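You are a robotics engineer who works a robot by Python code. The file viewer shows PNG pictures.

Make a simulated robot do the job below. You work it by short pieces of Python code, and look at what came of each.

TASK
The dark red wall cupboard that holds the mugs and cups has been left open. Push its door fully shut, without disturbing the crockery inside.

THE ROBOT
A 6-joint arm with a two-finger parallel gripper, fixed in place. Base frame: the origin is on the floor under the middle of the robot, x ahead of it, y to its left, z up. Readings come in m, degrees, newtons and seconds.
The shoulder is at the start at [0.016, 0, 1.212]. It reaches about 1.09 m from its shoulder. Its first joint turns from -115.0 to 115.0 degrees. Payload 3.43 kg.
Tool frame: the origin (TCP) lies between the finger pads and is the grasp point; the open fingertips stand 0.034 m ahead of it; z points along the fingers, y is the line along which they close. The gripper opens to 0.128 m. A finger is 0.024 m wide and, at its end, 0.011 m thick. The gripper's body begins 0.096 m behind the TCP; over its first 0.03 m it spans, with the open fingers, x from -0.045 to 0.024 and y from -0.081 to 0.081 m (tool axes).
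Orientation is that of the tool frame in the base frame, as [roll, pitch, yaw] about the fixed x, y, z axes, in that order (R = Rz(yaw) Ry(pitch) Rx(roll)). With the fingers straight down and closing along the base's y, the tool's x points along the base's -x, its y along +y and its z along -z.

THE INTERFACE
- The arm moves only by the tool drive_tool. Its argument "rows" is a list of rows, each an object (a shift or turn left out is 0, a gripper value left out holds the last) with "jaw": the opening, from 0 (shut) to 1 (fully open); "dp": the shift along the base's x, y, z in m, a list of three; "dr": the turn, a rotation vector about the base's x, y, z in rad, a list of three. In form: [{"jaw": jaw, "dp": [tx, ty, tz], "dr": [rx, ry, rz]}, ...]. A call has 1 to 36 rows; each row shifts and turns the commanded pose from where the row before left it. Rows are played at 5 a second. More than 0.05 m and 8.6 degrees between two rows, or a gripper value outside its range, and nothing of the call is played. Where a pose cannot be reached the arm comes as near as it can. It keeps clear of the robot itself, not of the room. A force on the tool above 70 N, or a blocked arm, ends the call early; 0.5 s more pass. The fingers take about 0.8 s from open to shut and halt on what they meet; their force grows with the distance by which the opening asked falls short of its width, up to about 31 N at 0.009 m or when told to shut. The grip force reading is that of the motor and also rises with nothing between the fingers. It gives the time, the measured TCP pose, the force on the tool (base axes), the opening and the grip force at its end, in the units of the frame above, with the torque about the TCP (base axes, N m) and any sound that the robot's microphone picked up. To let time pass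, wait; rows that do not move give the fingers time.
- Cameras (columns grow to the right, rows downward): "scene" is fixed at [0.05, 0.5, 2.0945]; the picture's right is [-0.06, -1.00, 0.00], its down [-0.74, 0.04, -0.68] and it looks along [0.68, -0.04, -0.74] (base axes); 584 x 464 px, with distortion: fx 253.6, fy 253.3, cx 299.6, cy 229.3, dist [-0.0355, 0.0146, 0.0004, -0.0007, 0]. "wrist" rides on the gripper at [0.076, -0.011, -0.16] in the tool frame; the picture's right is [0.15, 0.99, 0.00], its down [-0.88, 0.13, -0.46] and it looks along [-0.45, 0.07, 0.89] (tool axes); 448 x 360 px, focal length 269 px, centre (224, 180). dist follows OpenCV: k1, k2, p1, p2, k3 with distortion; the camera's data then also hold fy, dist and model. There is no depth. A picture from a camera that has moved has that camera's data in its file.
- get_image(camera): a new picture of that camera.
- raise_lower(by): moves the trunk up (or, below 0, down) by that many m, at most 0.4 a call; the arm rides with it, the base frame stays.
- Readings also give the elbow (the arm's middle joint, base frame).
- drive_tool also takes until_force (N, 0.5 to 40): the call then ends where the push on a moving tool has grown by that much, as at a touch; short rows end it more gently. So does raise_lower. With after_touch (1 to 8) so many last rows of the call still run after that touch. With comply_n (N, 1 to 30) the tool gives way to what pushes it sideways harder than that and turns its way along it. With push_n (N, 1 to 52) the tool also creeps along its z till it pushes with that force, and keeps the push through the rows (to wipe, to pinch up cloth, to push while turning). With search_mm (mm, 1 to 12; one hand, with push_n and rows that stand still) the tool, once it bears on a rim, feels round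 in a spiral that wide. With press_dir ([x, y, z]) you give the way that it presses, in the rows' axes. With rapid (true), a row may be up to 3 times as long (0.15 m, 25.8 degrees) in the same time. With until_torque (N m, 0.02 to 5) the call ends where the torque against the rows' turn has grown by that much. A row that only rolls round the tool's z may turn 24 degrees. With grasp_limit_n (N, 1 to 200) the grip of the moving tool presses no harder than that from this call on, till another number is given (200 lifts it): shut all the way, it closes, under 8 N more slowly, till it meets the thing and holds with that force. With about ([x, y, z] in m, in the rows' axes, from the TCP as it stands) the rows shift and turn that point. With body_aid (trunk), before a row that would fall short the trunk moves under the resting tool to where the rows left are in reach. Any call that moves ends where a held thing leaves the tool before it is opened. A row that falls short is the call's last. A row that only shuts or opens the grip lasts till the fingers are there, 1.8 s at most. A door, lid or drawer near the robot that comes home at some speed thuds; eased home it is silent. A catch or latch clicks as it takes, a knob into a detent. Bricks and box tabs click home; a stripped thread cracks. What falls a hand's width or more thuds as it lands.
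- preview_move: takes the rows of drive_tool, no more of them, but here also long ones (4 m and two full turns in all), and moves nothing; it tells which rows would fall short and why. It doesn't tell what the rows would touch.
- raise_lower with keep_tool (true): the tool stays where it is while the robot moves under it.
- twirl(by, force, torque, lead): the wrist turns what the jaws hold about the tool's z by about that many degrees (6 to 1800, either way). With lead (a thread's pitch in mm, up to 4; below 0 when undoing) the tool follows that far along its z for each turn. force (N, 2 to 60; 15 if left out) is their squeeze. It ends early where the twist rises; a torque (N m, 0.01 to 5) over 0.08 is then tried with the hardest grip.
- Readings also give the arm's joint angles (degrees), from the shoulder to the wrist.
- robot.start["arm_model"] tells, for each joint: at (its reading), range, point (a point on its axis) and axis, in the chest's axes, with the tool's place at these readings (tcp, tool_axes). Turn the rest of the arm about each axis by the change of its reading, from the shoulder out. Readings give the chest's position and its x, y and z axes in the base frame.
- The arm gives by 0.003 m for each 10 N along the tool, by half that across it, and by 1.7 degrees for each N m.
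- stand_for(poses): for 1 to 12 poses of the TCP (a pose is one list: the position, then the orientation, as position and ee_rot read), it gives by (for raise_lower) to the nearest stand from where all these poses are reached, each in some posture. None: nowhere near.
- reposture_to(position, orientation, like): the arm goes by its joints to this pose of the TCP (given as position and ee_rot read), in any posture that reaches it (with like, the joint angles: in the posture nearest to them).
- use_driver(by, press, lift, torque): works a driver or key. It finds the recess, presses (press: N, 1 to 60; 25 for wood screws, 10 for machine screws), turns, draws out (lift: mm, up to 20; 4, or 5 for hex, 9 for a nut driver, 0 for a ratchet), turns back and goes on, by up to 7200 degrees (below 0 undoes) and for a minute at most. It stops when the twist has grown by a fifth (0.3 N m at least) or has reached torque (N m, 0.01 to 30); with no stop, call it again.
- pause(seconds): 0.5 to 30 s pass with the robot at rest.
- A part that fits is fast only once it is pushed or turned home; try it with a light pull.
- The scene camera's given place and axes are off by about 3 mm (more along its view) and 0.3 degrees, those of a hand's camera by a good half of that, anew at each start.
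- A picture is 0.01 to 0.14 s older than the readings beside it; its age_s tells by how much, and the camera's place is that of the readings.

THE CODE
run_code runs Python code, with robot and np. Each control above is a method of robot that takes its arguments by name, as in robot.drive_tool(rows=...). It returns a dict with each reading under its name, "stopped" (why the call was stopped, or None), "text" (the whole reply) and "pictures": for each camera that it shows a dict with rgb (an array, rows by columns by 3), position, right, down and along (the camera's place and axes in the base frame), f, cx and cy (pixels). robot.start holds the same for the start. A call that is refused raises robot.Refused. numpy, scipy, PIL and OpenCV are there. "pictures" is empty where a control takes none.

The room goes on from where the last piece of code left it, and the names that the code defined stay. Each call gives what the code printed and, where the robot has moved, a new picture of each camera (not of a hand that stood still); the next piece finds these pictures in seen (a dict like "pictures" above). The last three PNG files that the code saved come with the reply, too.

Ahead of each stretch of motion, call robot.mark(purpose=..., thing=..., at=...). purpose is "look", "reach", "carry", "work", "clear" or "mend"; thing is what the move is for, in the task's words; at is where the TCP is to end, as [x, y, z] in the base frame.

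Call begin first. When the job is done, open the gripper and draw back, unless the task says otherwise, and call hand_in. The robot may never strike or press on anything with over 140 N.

Request:
begin()

```text
The code runs in /workdir/runs/start0.
time: 0.0
position: [0.3836, -0.0852, 1.5824]
ee_rot: [-180.0, 0.0, -180.0]
force: [0.0, 0.3, -0.3]
moment: [0.01, -0.01, 0.04]
finger_gap: 0.128
grasp_force: 0.1
joint angles: [13.0, -4.8, 0.0, 72.0, 0.0, 112.8, -13.0]
elbow: [0.0236, 0.0004, 1.6321]
trunk travel left (down, up): [-0.727, 0.063]
chest position: [0.0163, -0.0009, 1.2122]
chest axes: [[1.0, 0.0, 0.0], [0.0, 1.0, 0.0], [0.0, 0.0, 1.0]]
at 0 s; pictures: scene, wrist
```

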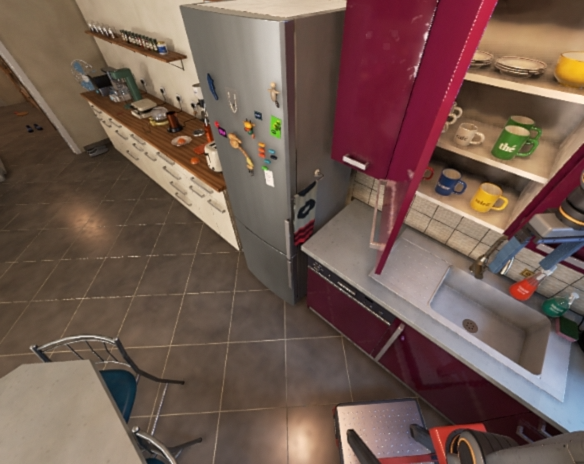

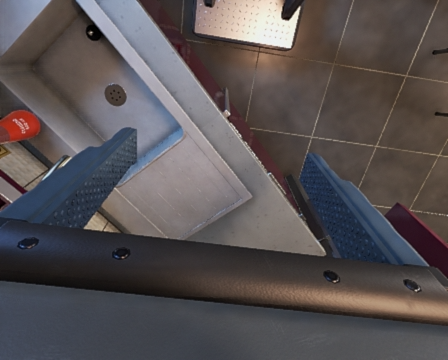

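```python
from PIL import Image
import pprint
s=robot.start
for k,v in s.items():
    if k not in('pictures',): print(k, v)
for n,p in s['pictures'].items():
    print(n,{k:v for k,v in p.items() if k!='rgb'})
sc=s['pictures']['scene']; wr=s['pictures']['wrist']
Image.fromarray(sc['rgb']).crop((292,0,584,330)).resize((292*4,330*4),Image.BICUBIC).save('a.png')
Image.fromarray(sc['rgb']).resize((584*2,464*2),Image.BICUBIC).save('b.png')
Image.fromarray(wr['rgb']).resize((448*3,360*3),Image.BICUBIC).save('c.png')
```

```text
stopped None
text time: 0.0
position: [0.3836, -0.0852, 1.5824]
ee_rot: [-180.0, 0.0, -180.0]
force: [0.0, 0.3, -0.3]
moment: [0.01, -0.01, 0.04]
finger_gap: 0.128
grasp_force: 0.1
joint angles: [13.0, -4.8, 0.0, 72.0, 0.0, 112.8, -13.0]
elbow: [0.0236, 0.0004, 1.6321]
trunk travel left (down, up): [-0.727, 0.063]
chest position: [0.0163, -0.0009, 1.2122]
chest axes: [[1.0, 0.0, 0.0], [0.0, 1.0, 0.0], [0.0, 0.0, 1.0]]
time 0.0
position [0.3836, -0.0852, 1.5824]
ee_rot [-180.0, 0.0, -180.0]
force [0.0, 0.3, -0.3]
moment [0.01, -0.01, 0.04]
finger_gap 0.128
grasp_force 0.1
joint angles [13.0, -4.8, 0.0, 72.0, 0.0, 112.8, -13.0]
elbow [0.0236, 0.0004, 1.6321]
trunk travel left (down, up) [-0.727, 0.063]
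chest position [0.0163, -0.0009, 1.2122]
chest axes [[1.0, 0.0, 0.0], [0.0, 1.0, 0.0], [0.0, 0.0, 1.0]]
arm_model {'at': [13.0, -4.75, 0.0, 71.96, 0.0, 112.79, -13.0], 'range': [[-112.0, 112.0], [-18.0, 155.0], [0.0, 0.0], [2.0, 147.0], [-164.0, 164.0], [-115.0, 115.0], [-172.0, 172.0]], 'point': [[0.0, 0.0, -0.0999], [0.0, 0.0, 0.0001], [-0.0101, 0.0023, 0.1257], [0.006, -0.0014, 0.4221], [0.1112, -0.0257, 0.512], [0.3678, -0.0849, 0.6226], [0.3678, -0.0849, 0.5526]], 'axis': [[0.0, 0.0, -1.0], [0.2249, 0.9744, 0.0], [0.0, 0.0, 0.0], [0.2249, 0.9744, 0.0], [0.8983, -0.2073, 0.3875], [0.2249, 0.9744, 0.0], [0.0, 0.0, -1.0]], 'slides': [False, False, False, False, False, False, False], 'tcp': [0.3678, -0.0849, 0.3716], 'tool_axes': [[-1.0, 0.0, 0.0], [0.0, 1.0, 0.0], [0.0, 0.0, -1.0]]}
scene {'position': array([0.05  , 0.5   , 2.0945]), 'right': array([-0.0557, -0.9984,  0.    ]), 'down': array([-0.7352,  0.041 , -0.6766]), 'along': array([ 0.6755, -0.0377, -0.7364]), 'f': 253.6, 'cx': 299.6, 'cy': 229.3, 'fy': 253.3, 'dist': array([-0.0355,  0.0146,  0.0004, -0.0007,  0.    ]), 'model': 'radial', 'age_s': 0.122}
wrist {'position': array([ 0.3074, -0.0961,  1.7426]), 'right': array([-1.466e-01,  9.892e-01, -2.000e-04]), 'down': array([0.8804, 0.1305, 0.456 ]), 'along': array([ 0.4511,  0.0666, -0.89  ]), 'f': 269.4, 'cx': 224.0, 'cy': 180.0, 'age_s': 0.025}
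at 0 s; pictures: a.png, b.png, c.png
```

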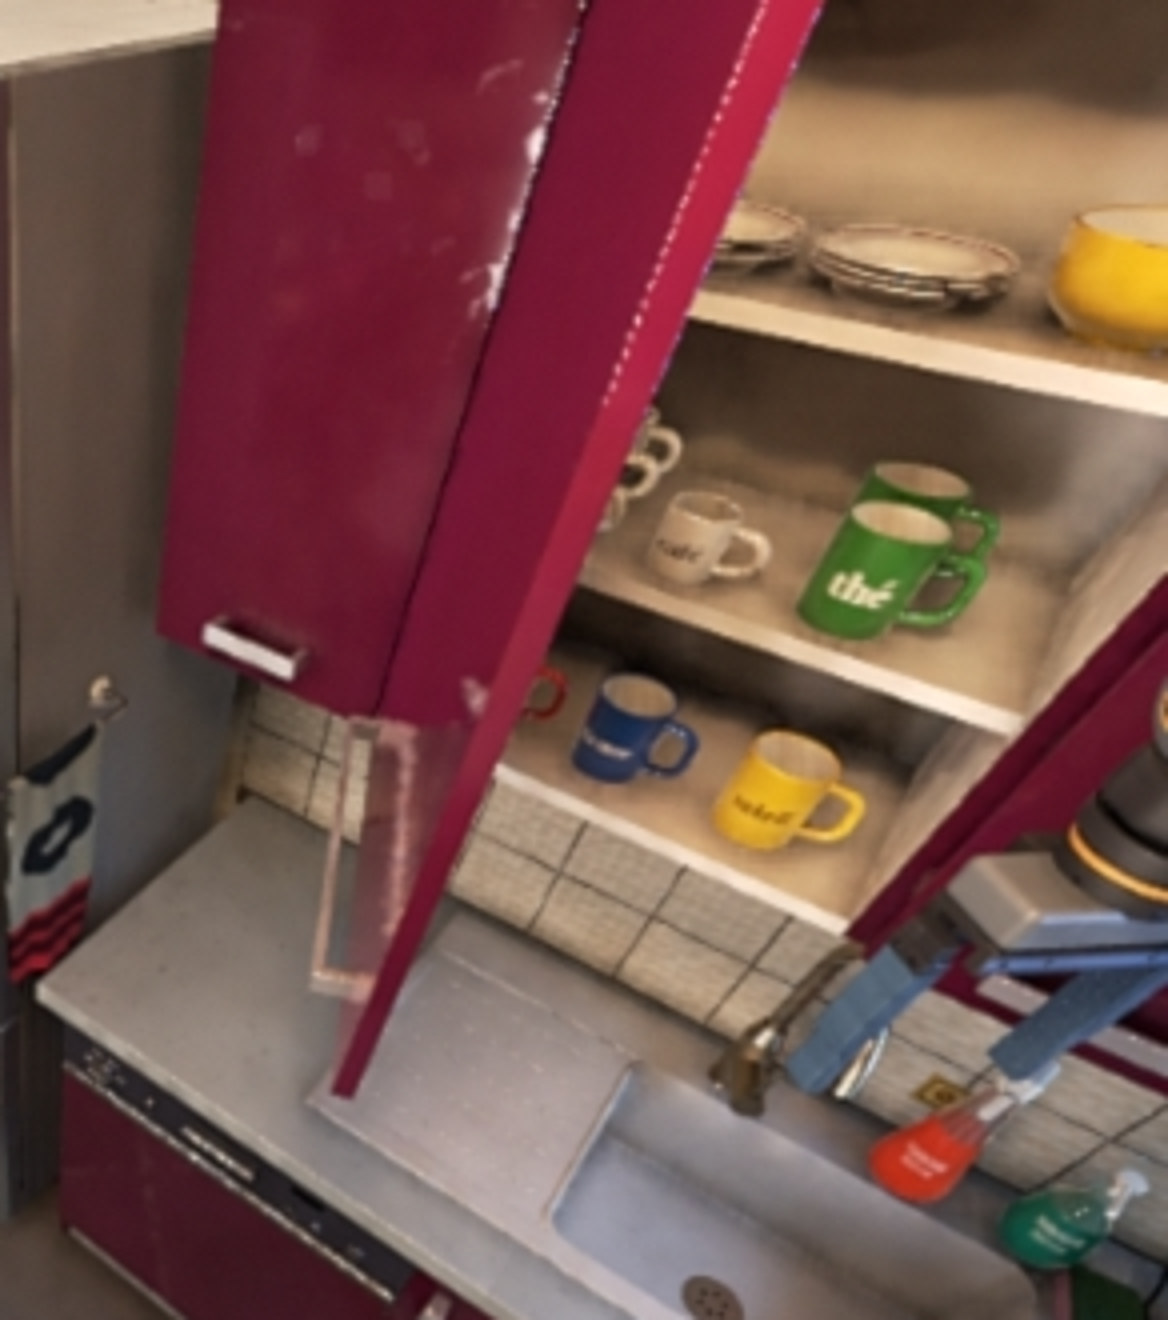

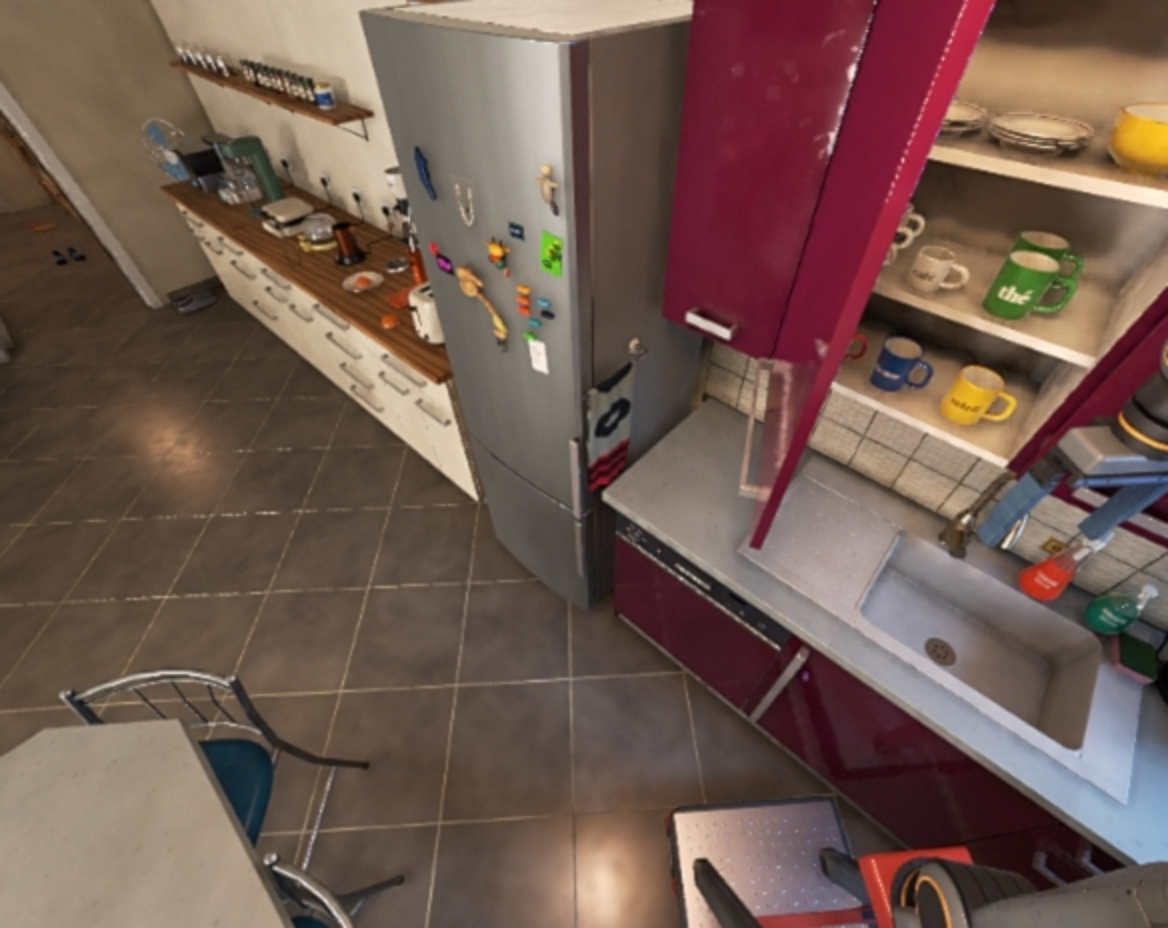

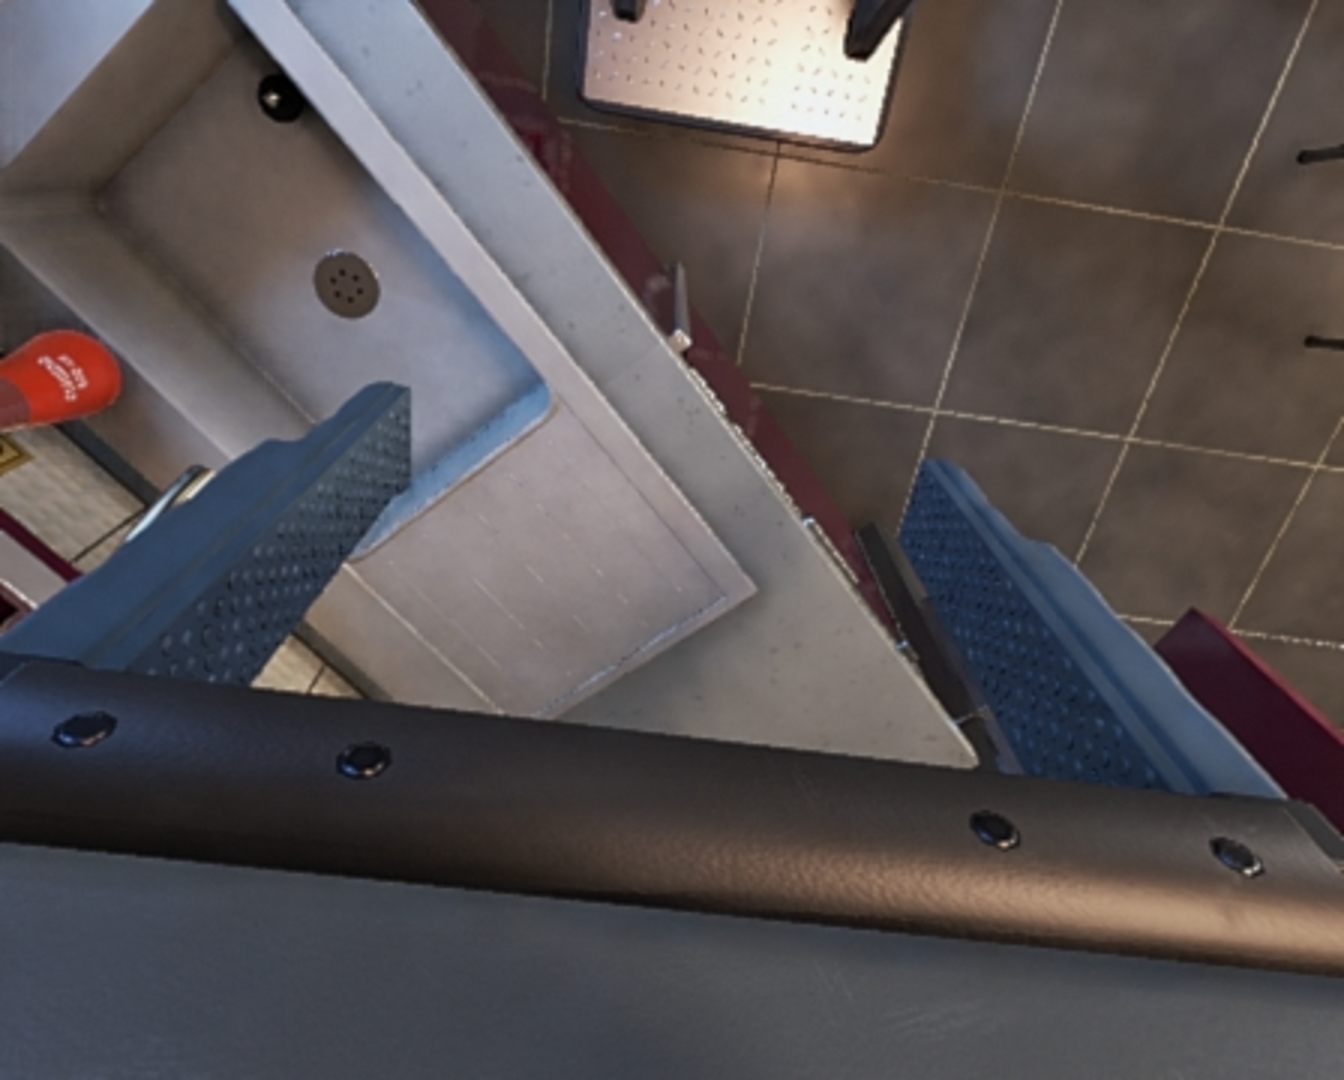

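```python
import cv2
def ray(p,u,v):
    if 'dist' in p:
        K=np.array([[p['f'],0,p['cx']],[0,p.get('fy',p['f']),p['cy']],[0,0,1]])
        x,y=cv2.undistortPoints(np.array([[[u,v]]],float),K,np.array(p['dist']))[0,0]
    else: x,y=(u-p['cx'])/p['f'],(v-p['cy'])/p['f']
    d=x*np.array(p['right'])+y*np.array(p['down'])+np.array(p['along'])
    return np.array(p['position']),d/np.linalg.norm(d)
def proj(p,X):
    X=np.atleast_2d(X)-p['position']
    c=np.stack([X@p['right'],X@p['down'],X@p['along']],1)
    K=np.array([[p['f'],0,p['cx']],[0,p.get('fy',p['f']),p['cy']],[0,0,1]])
    return cv2.projectPoints(c,np.zeros(3),np.zeros(3),K,np.array(p.get('dist',np.zeros(5))))[0][:,0]
def tri(*rs):
    A=sum(np.eye(3)-np.outer(d,d) for o,d in rs); b=sum((np.eye(3)-np.outer(d,d))@o for o,d in rs)
    X=np.linalg.solve(A,b); return X.round(4),[round(float(np.linalg.norm(np.cross(X-o,d))),4) for o,d in rs]
def atz(r,z):
    o,d=r; return (o+d*(z-o[2])/d[2]).round(4)
def crop(p,box,k,name,grid=10):
    from PIL import ImageDraw
    im=Image.fromarray(p['rgb']).crop(box).resize(((box[2]-box[0])*k,(box[3]-box[1])*k),Image.BICUBIC)
    d=ImageDraw.Draw(im)
    for u in range(-(-box[0]//grid)*grid,box[2],grid):
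        x=(u-box[0]+.5)*k; d.line([(x,0),(x,8)],fill='cyan'); d.text((x+2,8),str(u),fill='cyan')
        for v in range(-(-box[1]//grid)*grid,box[3],grid):
            y=(v-box[1]+.5)*k; d.ellipse([x-1,y-1,x+1,y+1],fill='cyan')
    for v in range(-(-box[1]//grid)*grid,box[3],grid):
        y=(v-box[1]+.5)*k; d.line([(0,y),(8,y)],fill='cyan'); d.text((10,y-4),str(v),fill='cyan')
    im.save(name)
crop(sc,(345,160,445,290),10,'a.png')
crop(sc,(460,160,584,290),10,'b.png')
crop(wr,(340,170,448,290),9,'c.png')
```

```text
at 0 s; pictures: a.png, b.png, c.png
```

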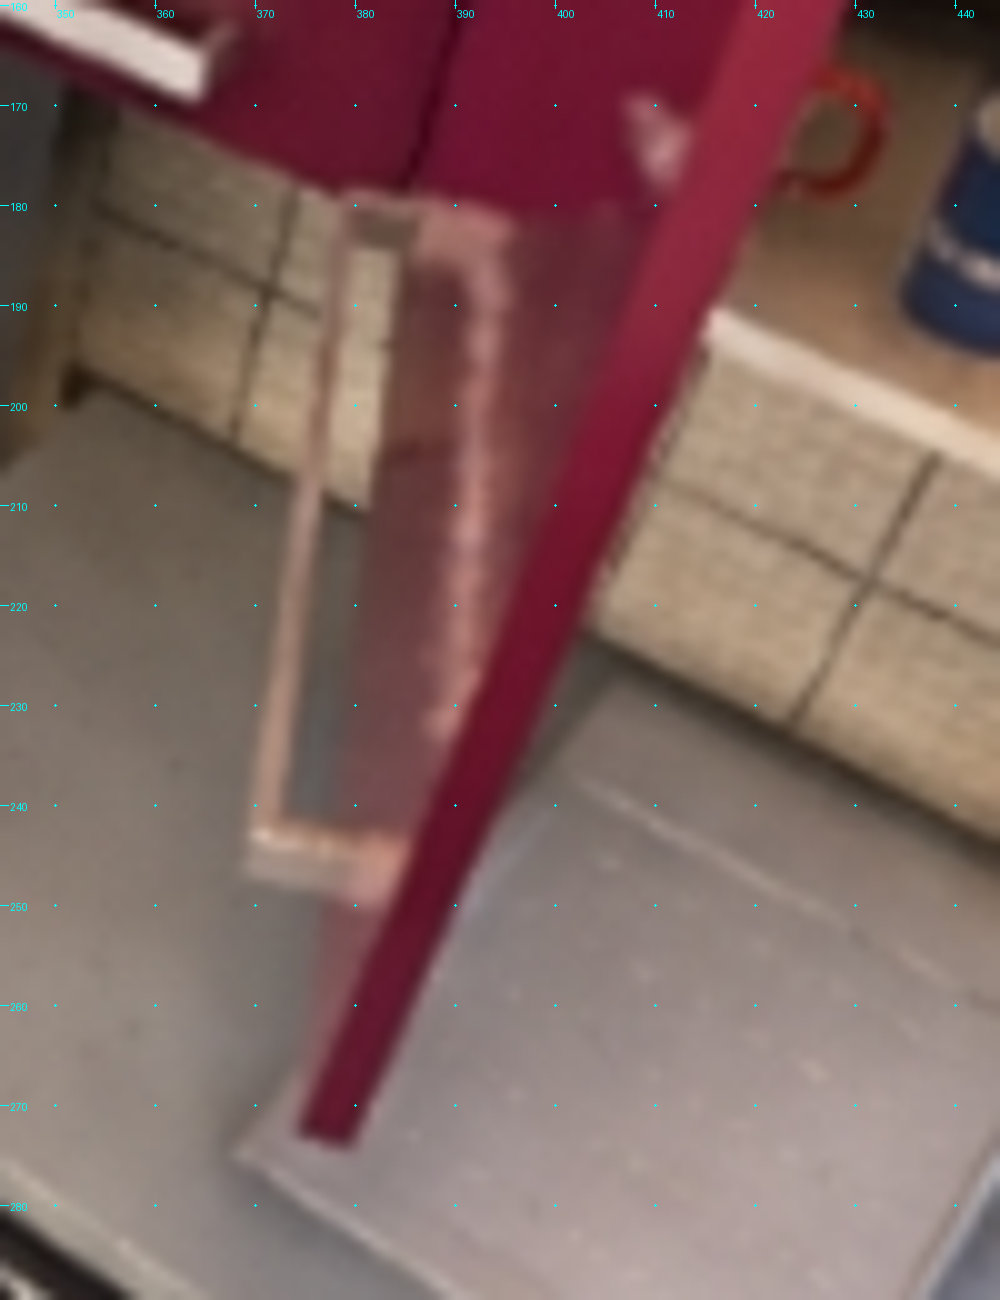

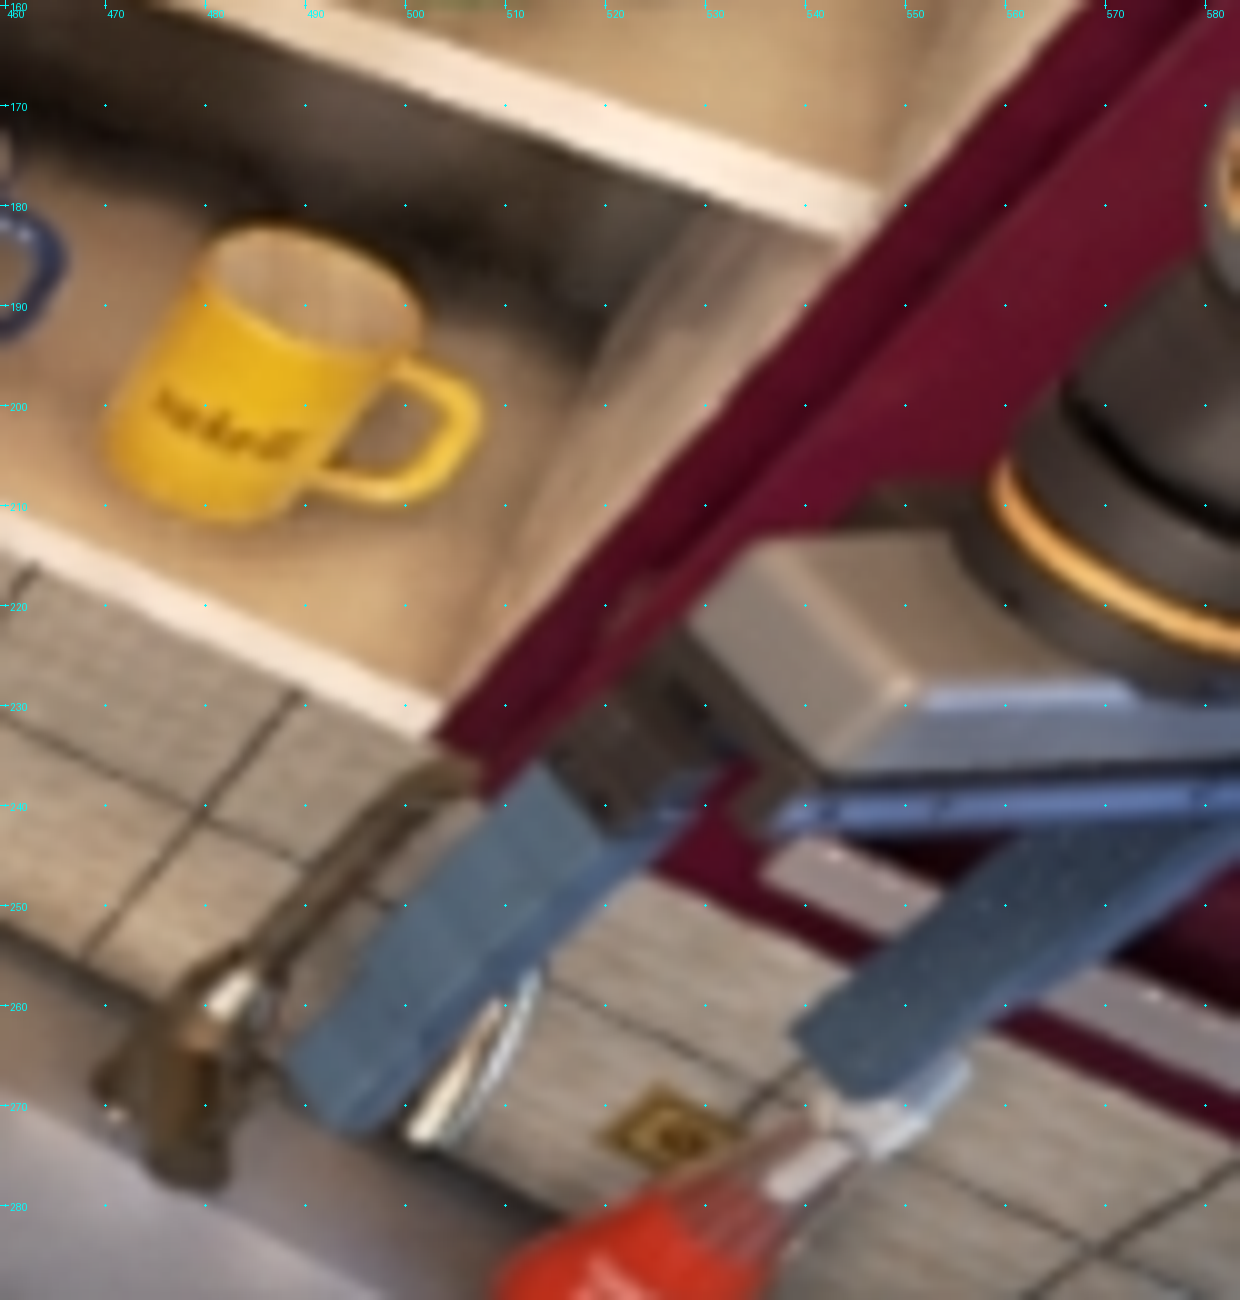

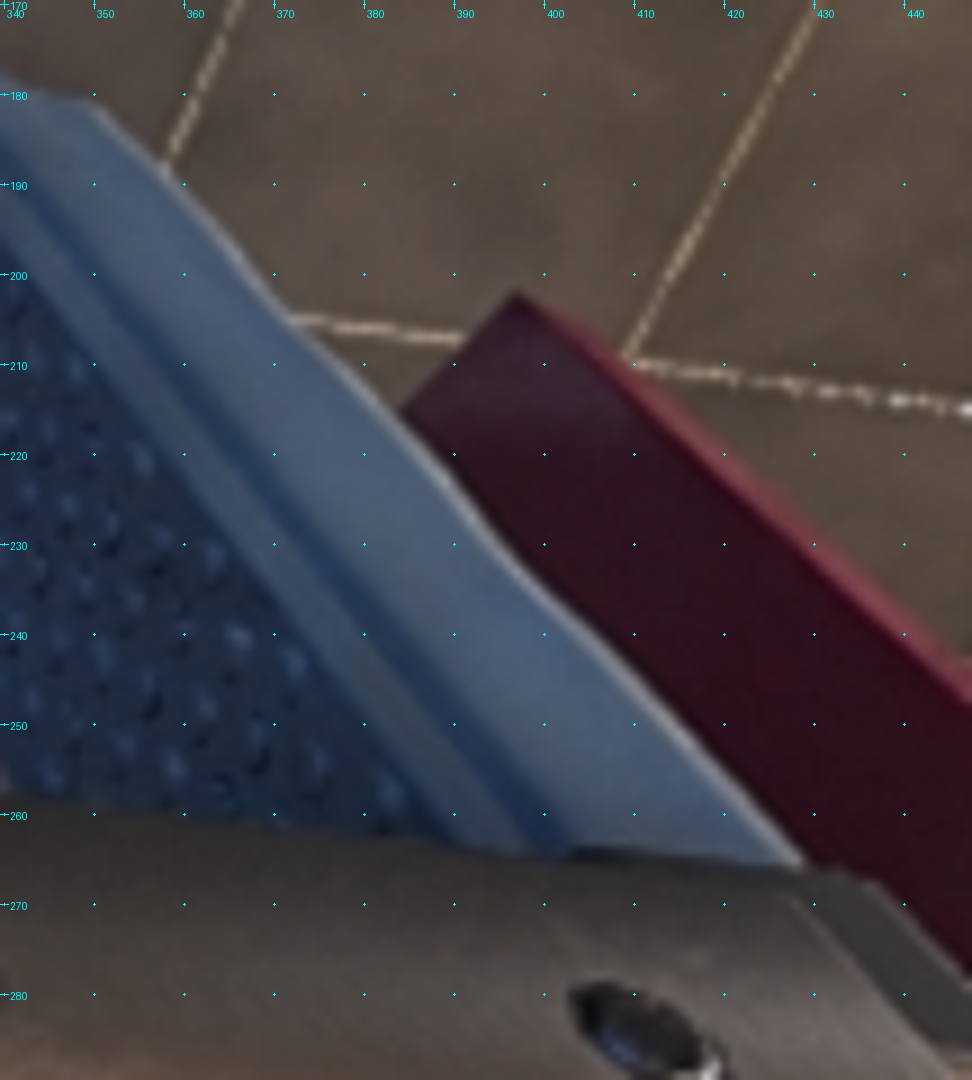

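```python
print('inner corner',tri(ray(sc,379.5,274.3),ray(wr,396.8,201.6)))
print('worktop corner',tri(ray(sc,301.5,247.5),ray(wr,977/3,766/3)))
print('sink corner',tri(ray(sc,368,275),ray(wr,757/3,590/3)))
print('drain',tri(ray(sc,470,325.5),ray(wr,347/3,285/3)))
z=tri(ray(sc,379.5,274.3),ray(wr,396.8,201.6))[0][2]
for n,uv in dict(inner=(379.5,274.3),outer=(374,273),e1=(377.5,242),e2=(381.3,210),e3=(384,186),nb1=(345,163.8),nb2=(378,179),nb0=(332,158),sh1=(415.5,193.5),sh2=(444,206.5),sh3=(460,214.5),sh4=(502,233.5),r1=(524.5,247),r2=(545,256.5),r3=(559,262.5),r4=(583,273.5)).items():
    print(n,atz(ray(sc,*uv),z))
print('wr',atz(ray(wr,384,215),z))
for uv in [(415/3,0),(977/3,760/3)]: print(atz(ray(wr,*uv),0.9))
```

```text
inner corner (array([0.4912, 0.2096, 1.376 ]), [0.0002, 0.0002])
worktop corner (array([1.0155, 0.4344, 0.8892]), [0.0079, 0.0079])
sink corner (array([0.7885, 0.0796, 0.8941]), [0.0013, 0.0013])
drain (array([ 0.5323, -0.4587,  0.7369]), [0.0012, 0.0012])
inner [0.4915 0.2095 1.376 ]
outer [0.4976 0.2266 1.376 ]
e1 [0.6295 0.1796 1.376 ]
e2 [0.7991 0.118  1.376 ]
e3 [0.9576 0.061  1.376 ]
nb1 [1.1473 0.2081 1.376 ]
nb2 [1.0119 0.0743 1.376 ]
nb0 [1.2045 0.2662 1.376 ]
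sh1 [ 0.8973 -0.0657  1.376 ]
sh2 [ 0.8065 -0.1567  1.376 ]
sh3 [ 0.7553 -0.2021  1.376 ]
sh4 [ 0.6439 -0.316   1.376 ]
r1 [ 0.5747 -0.3604  1.376 ]
r2 [ 0.5287 -0.406   1.376 ]
r3 [ 0.5009 -0.4368  1.376 ]
r4 [ 0.4532 -0.4837  1.376 ]
wr [0.5185 0.2    1.376 ]
[ 0.2436 -0.3325  0.9   ]
[1.0064 0.4269 0.9   ]
at 0 s; pictures: none, as the robot has not moved
```

```python
from scipy.spatial.transform import Rotation as Ro, Slerp
from scipy.optimize import least_squares
from scipy.interpolate import CubicSpline
am=s['arm_model']; chest=np.array(s['chest position'])
def fk(q):
    R=np.eye(3); t=np.zeros(3); pts=[]
    for i in range(7):
        p=np.array(am['point'][i]); a=np.array(am['axis'][i]); pts.append(R@p+t+chest)
        Ri=Ro.from_rotvec(a*np.radians(q[i]-am['at'][i])).as_matrix()
        t=t+R@(p-Ri@p); R=R@Ri
    return R@np.array(am['tcp'])+t+chest, R@np.array(am['tool_axes']).T, np.array(pts)
def ik(P,R,q0):
    def f(x):
        q=np.insert(x,2,0); p,r,_=fk(q); return np.r_[p-P,0.3*Ro.from_matrix(r@R.T).as_rotvec()]
    return np.insert(least_squares(f,np.delete(q0,2)).x,2,0)
H=np.array([0.987,0.050]); W=0.52; th0=160.2; Z=1.54; RC=0.44
ud=lambda th:np.array([np.cos(np.radians(th)),np.sin(np.radians(th)),0])
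nd=lambda th:np.array([np.sin(np.radians(th)),-np.cos(np.radians(th)),0])
R0=Ro.from_euler('xyz',s['ee_rot'],degrees=True)
def ori(psi,tilt=60):
    Rm=Ro.from_rotvec(np.radians(tilt)*np.cross([0,0,-1],ud(-62)))*R0
    return Ro.from_euler('z',psi+62,degrees=True)*Rm
tipc=np.array([[x,y,0.034] for x in(-.012,.012) for y in(-.011,.011)])
def pose(th,off=0):
    R=ori(-65+20*(th-th0)/(225-th0)); n=nd(th)
    c=np.r_[H,Z]+RC*ud(th)
    P=c-R.apply([0,0,0.034]); d=((P+R.apply(tipc)-c)@n).min()
    return P+n*(off-d),R
def doordist(X,th):
    X=np.atleast_2d(X)-np.r_[H,0]; a=X@ud(th); b=X@nd(th)
    return np.sqrt(np.maximum(0,np.maximum(a-W,-a))**2+np.maximum(0,np.maximum(b,-b-.019))**2+np.maximum(0,1.376-X[:,2])**2)
body=np.array([[x,y,z] for x in(-.05,0,.05) for y in np.linspace(-.085,.085,5) for z in(-.096,-.13,-.17)]+[[x,y,z] for x in(.06,.11) for y in(-.045,.03) for z in(-.14,-.2)])
fing=np.array([[x,y,z] for x in(-.012,.012) for y in(-.02,.02) for z in(0,-.04,-.09)]+list(tipc))
def check(ps,ths,q):
    for (P,R),th in zip(ps,ths):
        q=ik(P,R.as_matrix(),q); pts=fk(q)[2]
        arm=np.vstack([np.linspace(pts[i],pts[i+1],8) for i in range(1,6)])
        print(P.round(3),q.round(0),'fing %.3f body %.3f armaxis %.3f'%(doordist(P+R.apply(fing),th).min(),doordist(P+R.apply(body),th).min(),doordist(arm,th).min()))
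    return q
def torows(P,R,ps,jaw=None):
    rows=[]
    for i,(p,r) in enumerate(ps):
        row={'dp':(p-P).tolist(),'dr':(r*R.inv()).as_rotvec().tolist()}
        if jaw is not None: row['jaw']=float(jaw[i])
        rows.append(row); P,R=p,r
    return rows
P0=np.array(s['position']); P1,R1=pose(th0,0.03)
wp=np.array([P0,[0.385,0.08,1.578],[0.415,0.245,1.57],[0.485,0.297,1.563],P1])
L=np.r_[0,np.cumsum(np.linalg.norm(np.diff(wp,axis=0),axis=1))]
cs=CubicSpline(L/L[-1],wp,bc_type='natural'); N=20
ts=(1-np.cos(np.pi*np.arange(1,N+1)/N))/2
sl=Slerp([0,1],Ro.concatenate([R0,R1]))
app=[(cs(t),sl(min(1,t/0.9))) for t in ts]
q=check(app,[th0]*N,np.array(s['joint angles']))
ths=np.linspace(th0,225,10); print(); check([pose(t) for t in ths],ths,q)
rowsA=torows(P0,R0,app,jaw=np.clip(1-np.arange(1,N+1)/6,0,1))
print(robot.preview_move(rows=rowsA+torows(P1,R1,[pose(t) for t in ths]))['text'])
```

```text
[ 0.384 -0.082  1.582] [ 12.  -5.   0.  73.  -0. 112. -12.] fing 0.286 body 0.212 armaxis 0.308
[ 0.384 -0.073  1.582] [ 10.  -6.   0.  73.  -1. 112. -11.] fing 0.276 body 0.201 armaxis 0.296
[ 0.384 -0.057  1.582] [  7.  -7.   0.  74.  -3. 110.  -8.] fing 0.260 body 0.182 armaxis 0.276
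[ 0.384 -0.036  1.581] [  2.  -8.   0.  76.  -6. 109.  -4.] fing 0.238 body 0.157 armaxis 0.250
[ 0.385 -0.01   1.581] [ -5.  -9.   0.  77. -10. 108.   2.] fing 0.211 body 0.128 armaxis 0.220
[0.385 0.02  1.58 ] [-12.  -9.   0.  78. -14. 107.   8.] fing 0.181 body 0.100 armaxis 0.189
[0.385 0.055 1.579] [-21.  -9.   0.  78. -19. 107.  15.] fing 0.152 body 0.080 armaxis 0.163
[0.385 0.093 1.578] [-29.  -7.   0.  78. -24. 109.  22.] fing 0.127 body 0.069 armaxis 0.147
[0.385 0.134 1.576] [-37.  -4.   0.  77. -30. 110.  29.] fing 0.109 body 0.074 armaxis 0.143
[0.389 0.174 1.574] [-44.  -0.   0.  75. -35. 113.  34.] fing 0.090 body 0.079 armaxis 0.156
[0.399 0.214 1.572] [-48.   5.   0.  71. -39. 115.  37.] fing 0.071 body 0.080 armaxis 0.172
[0.418 0.249 1.57 ] [-51.  11.   0.  66. -44. 117.  37.] fing 0.055 body 0.076 armaxis 0.190
[0.445 0.278 1.567] [-52.  18.   0.  59. -49. 119.  36.] fing 0.039 body 0.079 armaxis 0.207
[0.475 0.295 1.564] [-52.  24.   0.  53. -55. 119.  33.] fing 0.038 body 0.090 armaxis 0.216
[0.503 0.297 1.562] [-51.  27.   0.  50. -59. 118.  31.] fing 0.037 body 0.097 armaxis 0.216
[0.528 0.29  1.56 ] [-49.  29.   0.  49. -62. 117.  29.] fing 0.037 body 0.092 armaxis 0.209
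[0.548 0.281 1.559] [-47.  31.   0.  47. -63. 116.  28.] fing 0.035 body 0.079 armaxis 0.197
[0.563 0.273 1.558] [-46.  31.   0.  46. -63. 114.  27.] fing 0.033 body 0.072 armaxis 0.188
[0.572 0.268 1.557] [-45.  32.   0.  45. -63. 114.  26.] fing 0.031 body 0.064 armaxis 0.181
[0.575 0.266 1.557] [-45.  32.   0.  44. -63. 114.  26.] fing 0.030 body 0.061 armaxis 0.178

[0.565 0.238 1.557] [-44.  27.   0.  54. -62. 111.  29.] fing 0.000 body 0.038 armaxis 0.153
[0.547 0.184 1.557] [-41.  16.   0.  68. -60. 105.  30.] fing 0.000 body 0.044 armaxis 0.160
[0.535 0.128 1.557] [-38.   9.   0.  79. -60.  98.  30.] fing 0.000 body 0.049 armaxis 0.166
[0.531 0.071 1.557] [-33.   2.   0.  86. -60.  92.  27.] fing 0.000 body 0.055 armaxis 0.172
[0.535 0.014 1.557] [-26.  -2.   0.  91. -60.  84.  23.] fing 0.000 body 0.060 armaxis 0.177
[ 0.545 -0.042  1.557] [-19.  -5.   0.  94. -59.  75.  18.] fing 0.000 body 0.064 armaxis 0.182
[ 0.563 -0.096  1.557] [-10.  -6.   0.  95. -56.  67.  12.] fing 0.000 body 0.068 armaxis 0.186
[ 0.586 -0.146  1.557] [ -3.  -4.   0.  93. -53.  58.   6.] fing 0.000 body 0.070 armaxis 0.190
[ 0.615 -0.192  1.557] [  4.  -1.   0.  90. -49.  52.  -1.] fing 0.000 body 0.071 armaxis 0.193
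[ 0.65  -0.235  1.557] [  9.   4.   0.  85. -44.  46.  -9.] fing 0.000 body 0.071 armaxis 0.194
would fall short: row 12, 13, 14, 15, 16 (row 12: joint 5 at its end (1 is at the shoulder); short by 0.02 m and 3.0 degrees; another posture of the arm reaches the last pose; with body_aid the robot looks for a place from which the rows are in reach)
at 0 s; pictures: scene, wrist
```

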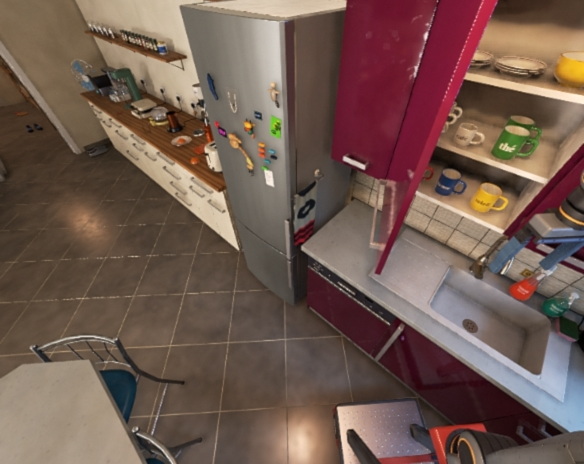

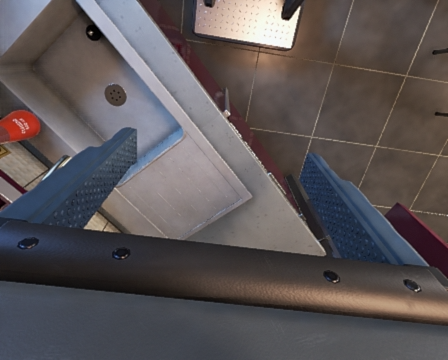

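```python
def atplane(r,th,off=0):
    o,d=r; n=nd(th); X=o+d*((np.r_[H,0]-o)@n+off)/(d@n); return X.round(3), round(float((X-np.r_[H,0])@ud(th)),3)
for uv in [(379.5,243.5),(380,248.5),(386,180)]: print('handle',atplane(ray(sc,*uv),th0))
print('nb handle',atplane(ray(sc,368,163),225))
Z=1.50; RC=0.45
def ori(psi,tilt=62,roll=0):
    Rm=Ro.from_rotvec(np.radians(tilt)*np.cross([0,0,-1],ud(-57)))*R0
    return Ro.from_euler('z',psi+57,degrees=True)*Rm*Ro.from_euler('z',roll,degrees=True)
def pose(th,off=0):
    R=ori(-58+13*(th-th0)/(225-th0)); n=nd(th)
    c=np.r_[H,Z]+RC*ud(th)
    P=c-R.apply([0,0,0.034]); d=((P+R.apply(tipc)-c)@n).min()
    return P+n*(off-d),R
P1,R1=pose(th0,0.03)
wp=np.array([P0,[0.38,0.08,1.555],[0.41,0.245,1.528],[0.482,0.298,1.52],P1])
L=np.r_[0,np.cumsum(np.linalg.norm(np.diff(wp,axis=0),axis=1))]
cs=CubicSpline(L/L[-1],wp,bc_type='natural')
sl=Slerp([0,1],Ro.concatenate([R0,R1]))
app=[(cs(t),sl(min(1,t))) for t in ts]
q=check(app,[th0]*N,np.array(s['joint angles']))
ths=np.linspace(th0,225,10); print(); check([pose(t) for t in ths],ths,q)
rowsA=torows(P0,R0,app,jaw=np.clip(1-np.arange(1,N+1)/6,0,1))
print(robot.preview_move(rows=rowsA+torows(P1,R1,[pose(t) for t in ths]))['text'])
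```

```text
handle (array([0.587, 0.194, 1.42 ]), 0.425)
handle (array([0.549, 0.208, 1.441]), 0.465)
handle (array([0.953, 0.062, 1.413]), 0.036)
nb handle (array([1.059, 0.122, 1.434]), -0.103)
[ 0.384 -0.082  1.582] [ 12.  -5.   0.  73.  -0. 112. -12.] fing 0.286 body 0.212 armaxis 0.309
[ 0.383 -0.073  1.58 ] [ 10.  -6.   0.  74.  -1. 111. -11.] fing 0.277 body 0.202 armaxis 0.297
[ 0.383 -0.058  1.578] [  7.  -7.   0.  76.  -3. 110.  -8.] fing 0.261 body 0.184 armaxis 0.279
[ 0.383 -0.037  1.575] [  2.  -9.   0.  78.  -5. 108.  -4.] fing 0.240 body 0.161 armaxis 0.255
[ 0.382 -0.012  1.57 ] [ -4. -10.   0.  80.  -8. 106.   1.] fing 0.215 body 0.135 armaxis 0.228
[0.381 0.018 1.565] [-11. -11.   0.  82. -12. 104.   8.] fing 0.188 body 0.108 armaxis 0.200
[0.381 0.052 1.56 ] [-19. -11.   0.  84. -17. 103.  15.] fing 0.160 body 0.089 armaxis 0.177
[0.38  0.09  1.553] [-28. -11.   0.  85. -22. 103.  23.] fing 0.137 body 0.078 armaxis 0.160
[0.38  0.129 1.547] [-36.  -8.   0.  85. -27. 104.  30.] fing 0.116 body 0.084 armaxis 0.155
[0.383 0.169 1.54 ] [-43.  -5.   0.  84. -32. 105.  36.] fing 0.097 body 0.087 armaxis 0.163
[0.392 0.208 1.533] [-48.  -1.   0.  82. -36. 106.  41.] fing 0.077 body 0.087 armaxis 0.177
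[0.409 0.243 1.528] [-51.   5.   0.  78. -40. 108.  43.] fing 0.061 body 0.082 armaxis 0.191
[0.435 0.274 1.524] [-53.  11.   0.  73. -44. 109.  43.] fing 0.046 body 0.079 armaxis 0.204
[0.464 0.293 1.521] [-53.  16.   0.  68. -49. 109.  42.] fing 0.040 body 0.083 armaxis 0.212
[0.492 0.298 1.519] [-52.  20.   0.  65. -52. 109.  41.] fing 0.039 body 0.086 armaxis 0.211
[0.516 0.293 1.518] [-50.  22.   0.  64. -56. 107.  40.] fing 0.038 body 0.085 armaxis 0.203
[0.536 0.284 1.517] [-49.  23.   0.  64. -58. 106.  39.] fing 0.036 body 0.075 armaxis 0.194
[0.551 0.276 1.516] [-48.  24.   0.  64. -60. 105.  39.] fing 0.033 body 0.067 armaxis 0.186
[0.559 0.27  1.516] [-47.  24.   0.  64. -61. 104.  38.] fing 0.031 body 0.063 armaxis 0.181
[0.562 0.269 1.516] [-47.  24.   0.  64. -62. 104.  38.] fing 0.030 body 0.062 armaxis 0.179

[0.552 0.24  1.516] [-46.  20.   0.  71. -61. 102.  40.] fing 0.000 body 0.035 armaxis 0.153
[0.534 0.185 1.516] [-43.  11.   0.  82. -61.  97.  40.] fing 0.000 body 0.041 armaxis 0.159
[0.523 0.128 1.516] [-39.   4.   0.  91. -62.  92.  39.] fing 0.000 body 0.047 armaxis 0.165
[0.519 0.07  1.516] [-34.  -2.   0.  98. -62.  85.  37.] fing 0.000 body 0.053 armaxis 0.171
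[0.523 0.012 1.516] [-27.  -6.   0. 102. -63.  78.  33.] fing 0.000 body 0.059 armaxis 0.177
[ 0.534 -0.045  1.516] [-19.  -9.   0. 104. -62.  69.  28.] fing 0.000 body 0.064 armaxis 0.182
[ 0.552 -0.1    1.516] [-10.  -9.   0. 104. -61.  60.  23.] fing 0.000 body 0.070 armaxis 0.187
[ 0.576 -0.151  1.516] [ -2.  -7.   0. 103. -59.  52.  17.] fing 0.000 body 0.073 armaxis 0.192
[ 0.606 -0.199  1.516] [  5.  -3.   0.  99. -56.  45.  11.] fing 0.000 body 0.075 armaxis 0.196
[ 0.642 -0.242  1.516] [ 10.   2.   0.  93. -51.  40.   5.] fing 0.000 body 0.076 armaxis 0.197
every row is in reach
at 0 s; pictures: scene, wrist
```

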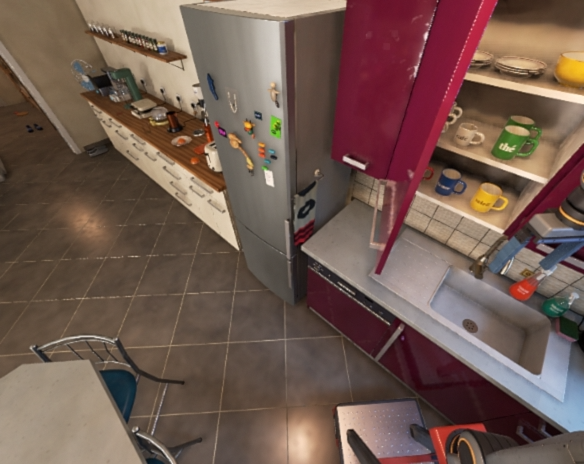

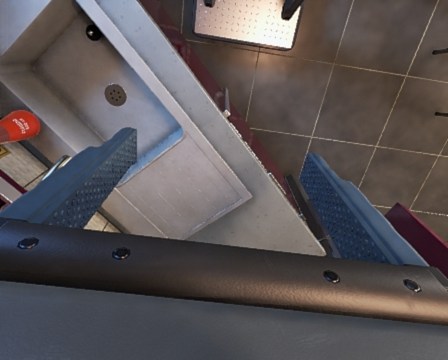

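```python
robot.mark(purpose='reach',thing='door of the dark red wall cupboard',at=P1.tolist())
r=robot.drive_tool(rows=rowsA); print(r['text'])
```

```text
time: 4.4
position: [0.5624, 0.2689, 1.5174]
ee_rot: [-122.7, 28.7, -165.3]
force: [-0.1, 0.5, 0.2]
moment: [0.01, 0.01, 0.02]
finger_gap: 0.0002
grasp_force: 23.3
joint angles: [-46.7, 24.2, 0.0, 63.4, -61.4, 104.2, 38.2]
elbow: [0.1601, 0.1542, 1.5798]
joints allow a turn about the tool's z of: [130.0, -210.0]
trunk travel left (down, up): [-0.727, 0.063]
chest position: [0.0164, -0.0007, 1.2122]
chest axes: [[1.0, 0.0, -0.0001], [0.0, 1.0, -0.0002], [0.0001, 0.0002, 1.0]]
at 4 s; pictures: scene, wrist
```

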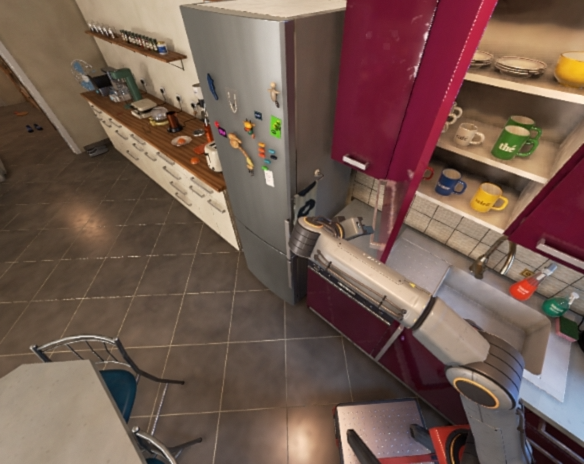

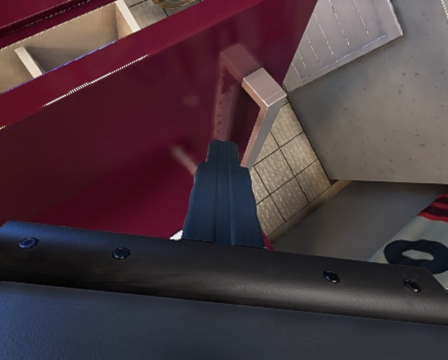

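```python
from PIL import ImageDraw
sc1,wr1=seen['scene'],seen['wrist']
def overlay(p,thl,name,k=3):
    im=Image.fromarray(p['rgb']); im=im.resize((im.width*k,im.height*k),Image.BICUBIC); d=ImageDraw.Draw(im)
    for th in thl:
        X=[np.r_[H,1.376]+a*ud(th) for a in np.linspace(0,W,27)]+[np.r_[H,z]+a*ud(th) for a in(0,W) for z in np.arange(1.376,1.9,.02)]
        X=[x for x in X if (x-p['position'])@p['along']>0.03]
        for u,v in (proj(p,np.array(X))+.5)*k: d.ellipse([u-2,v-2,u+2,v+2],fill='cyan')
        u,v=(proj(p,np.r_[H,Z]+RC*ud(th))[0]+.5)*k; d.ellipse([u-4,v-4,u+4,v+4],fill='yellow')
    im.save(name)
overlay(sc1,[th0,225],'a.png'); overlay(wr1,[th0],'b.png')
```

```text
at 4 s; pictures: a.png, b.png
```

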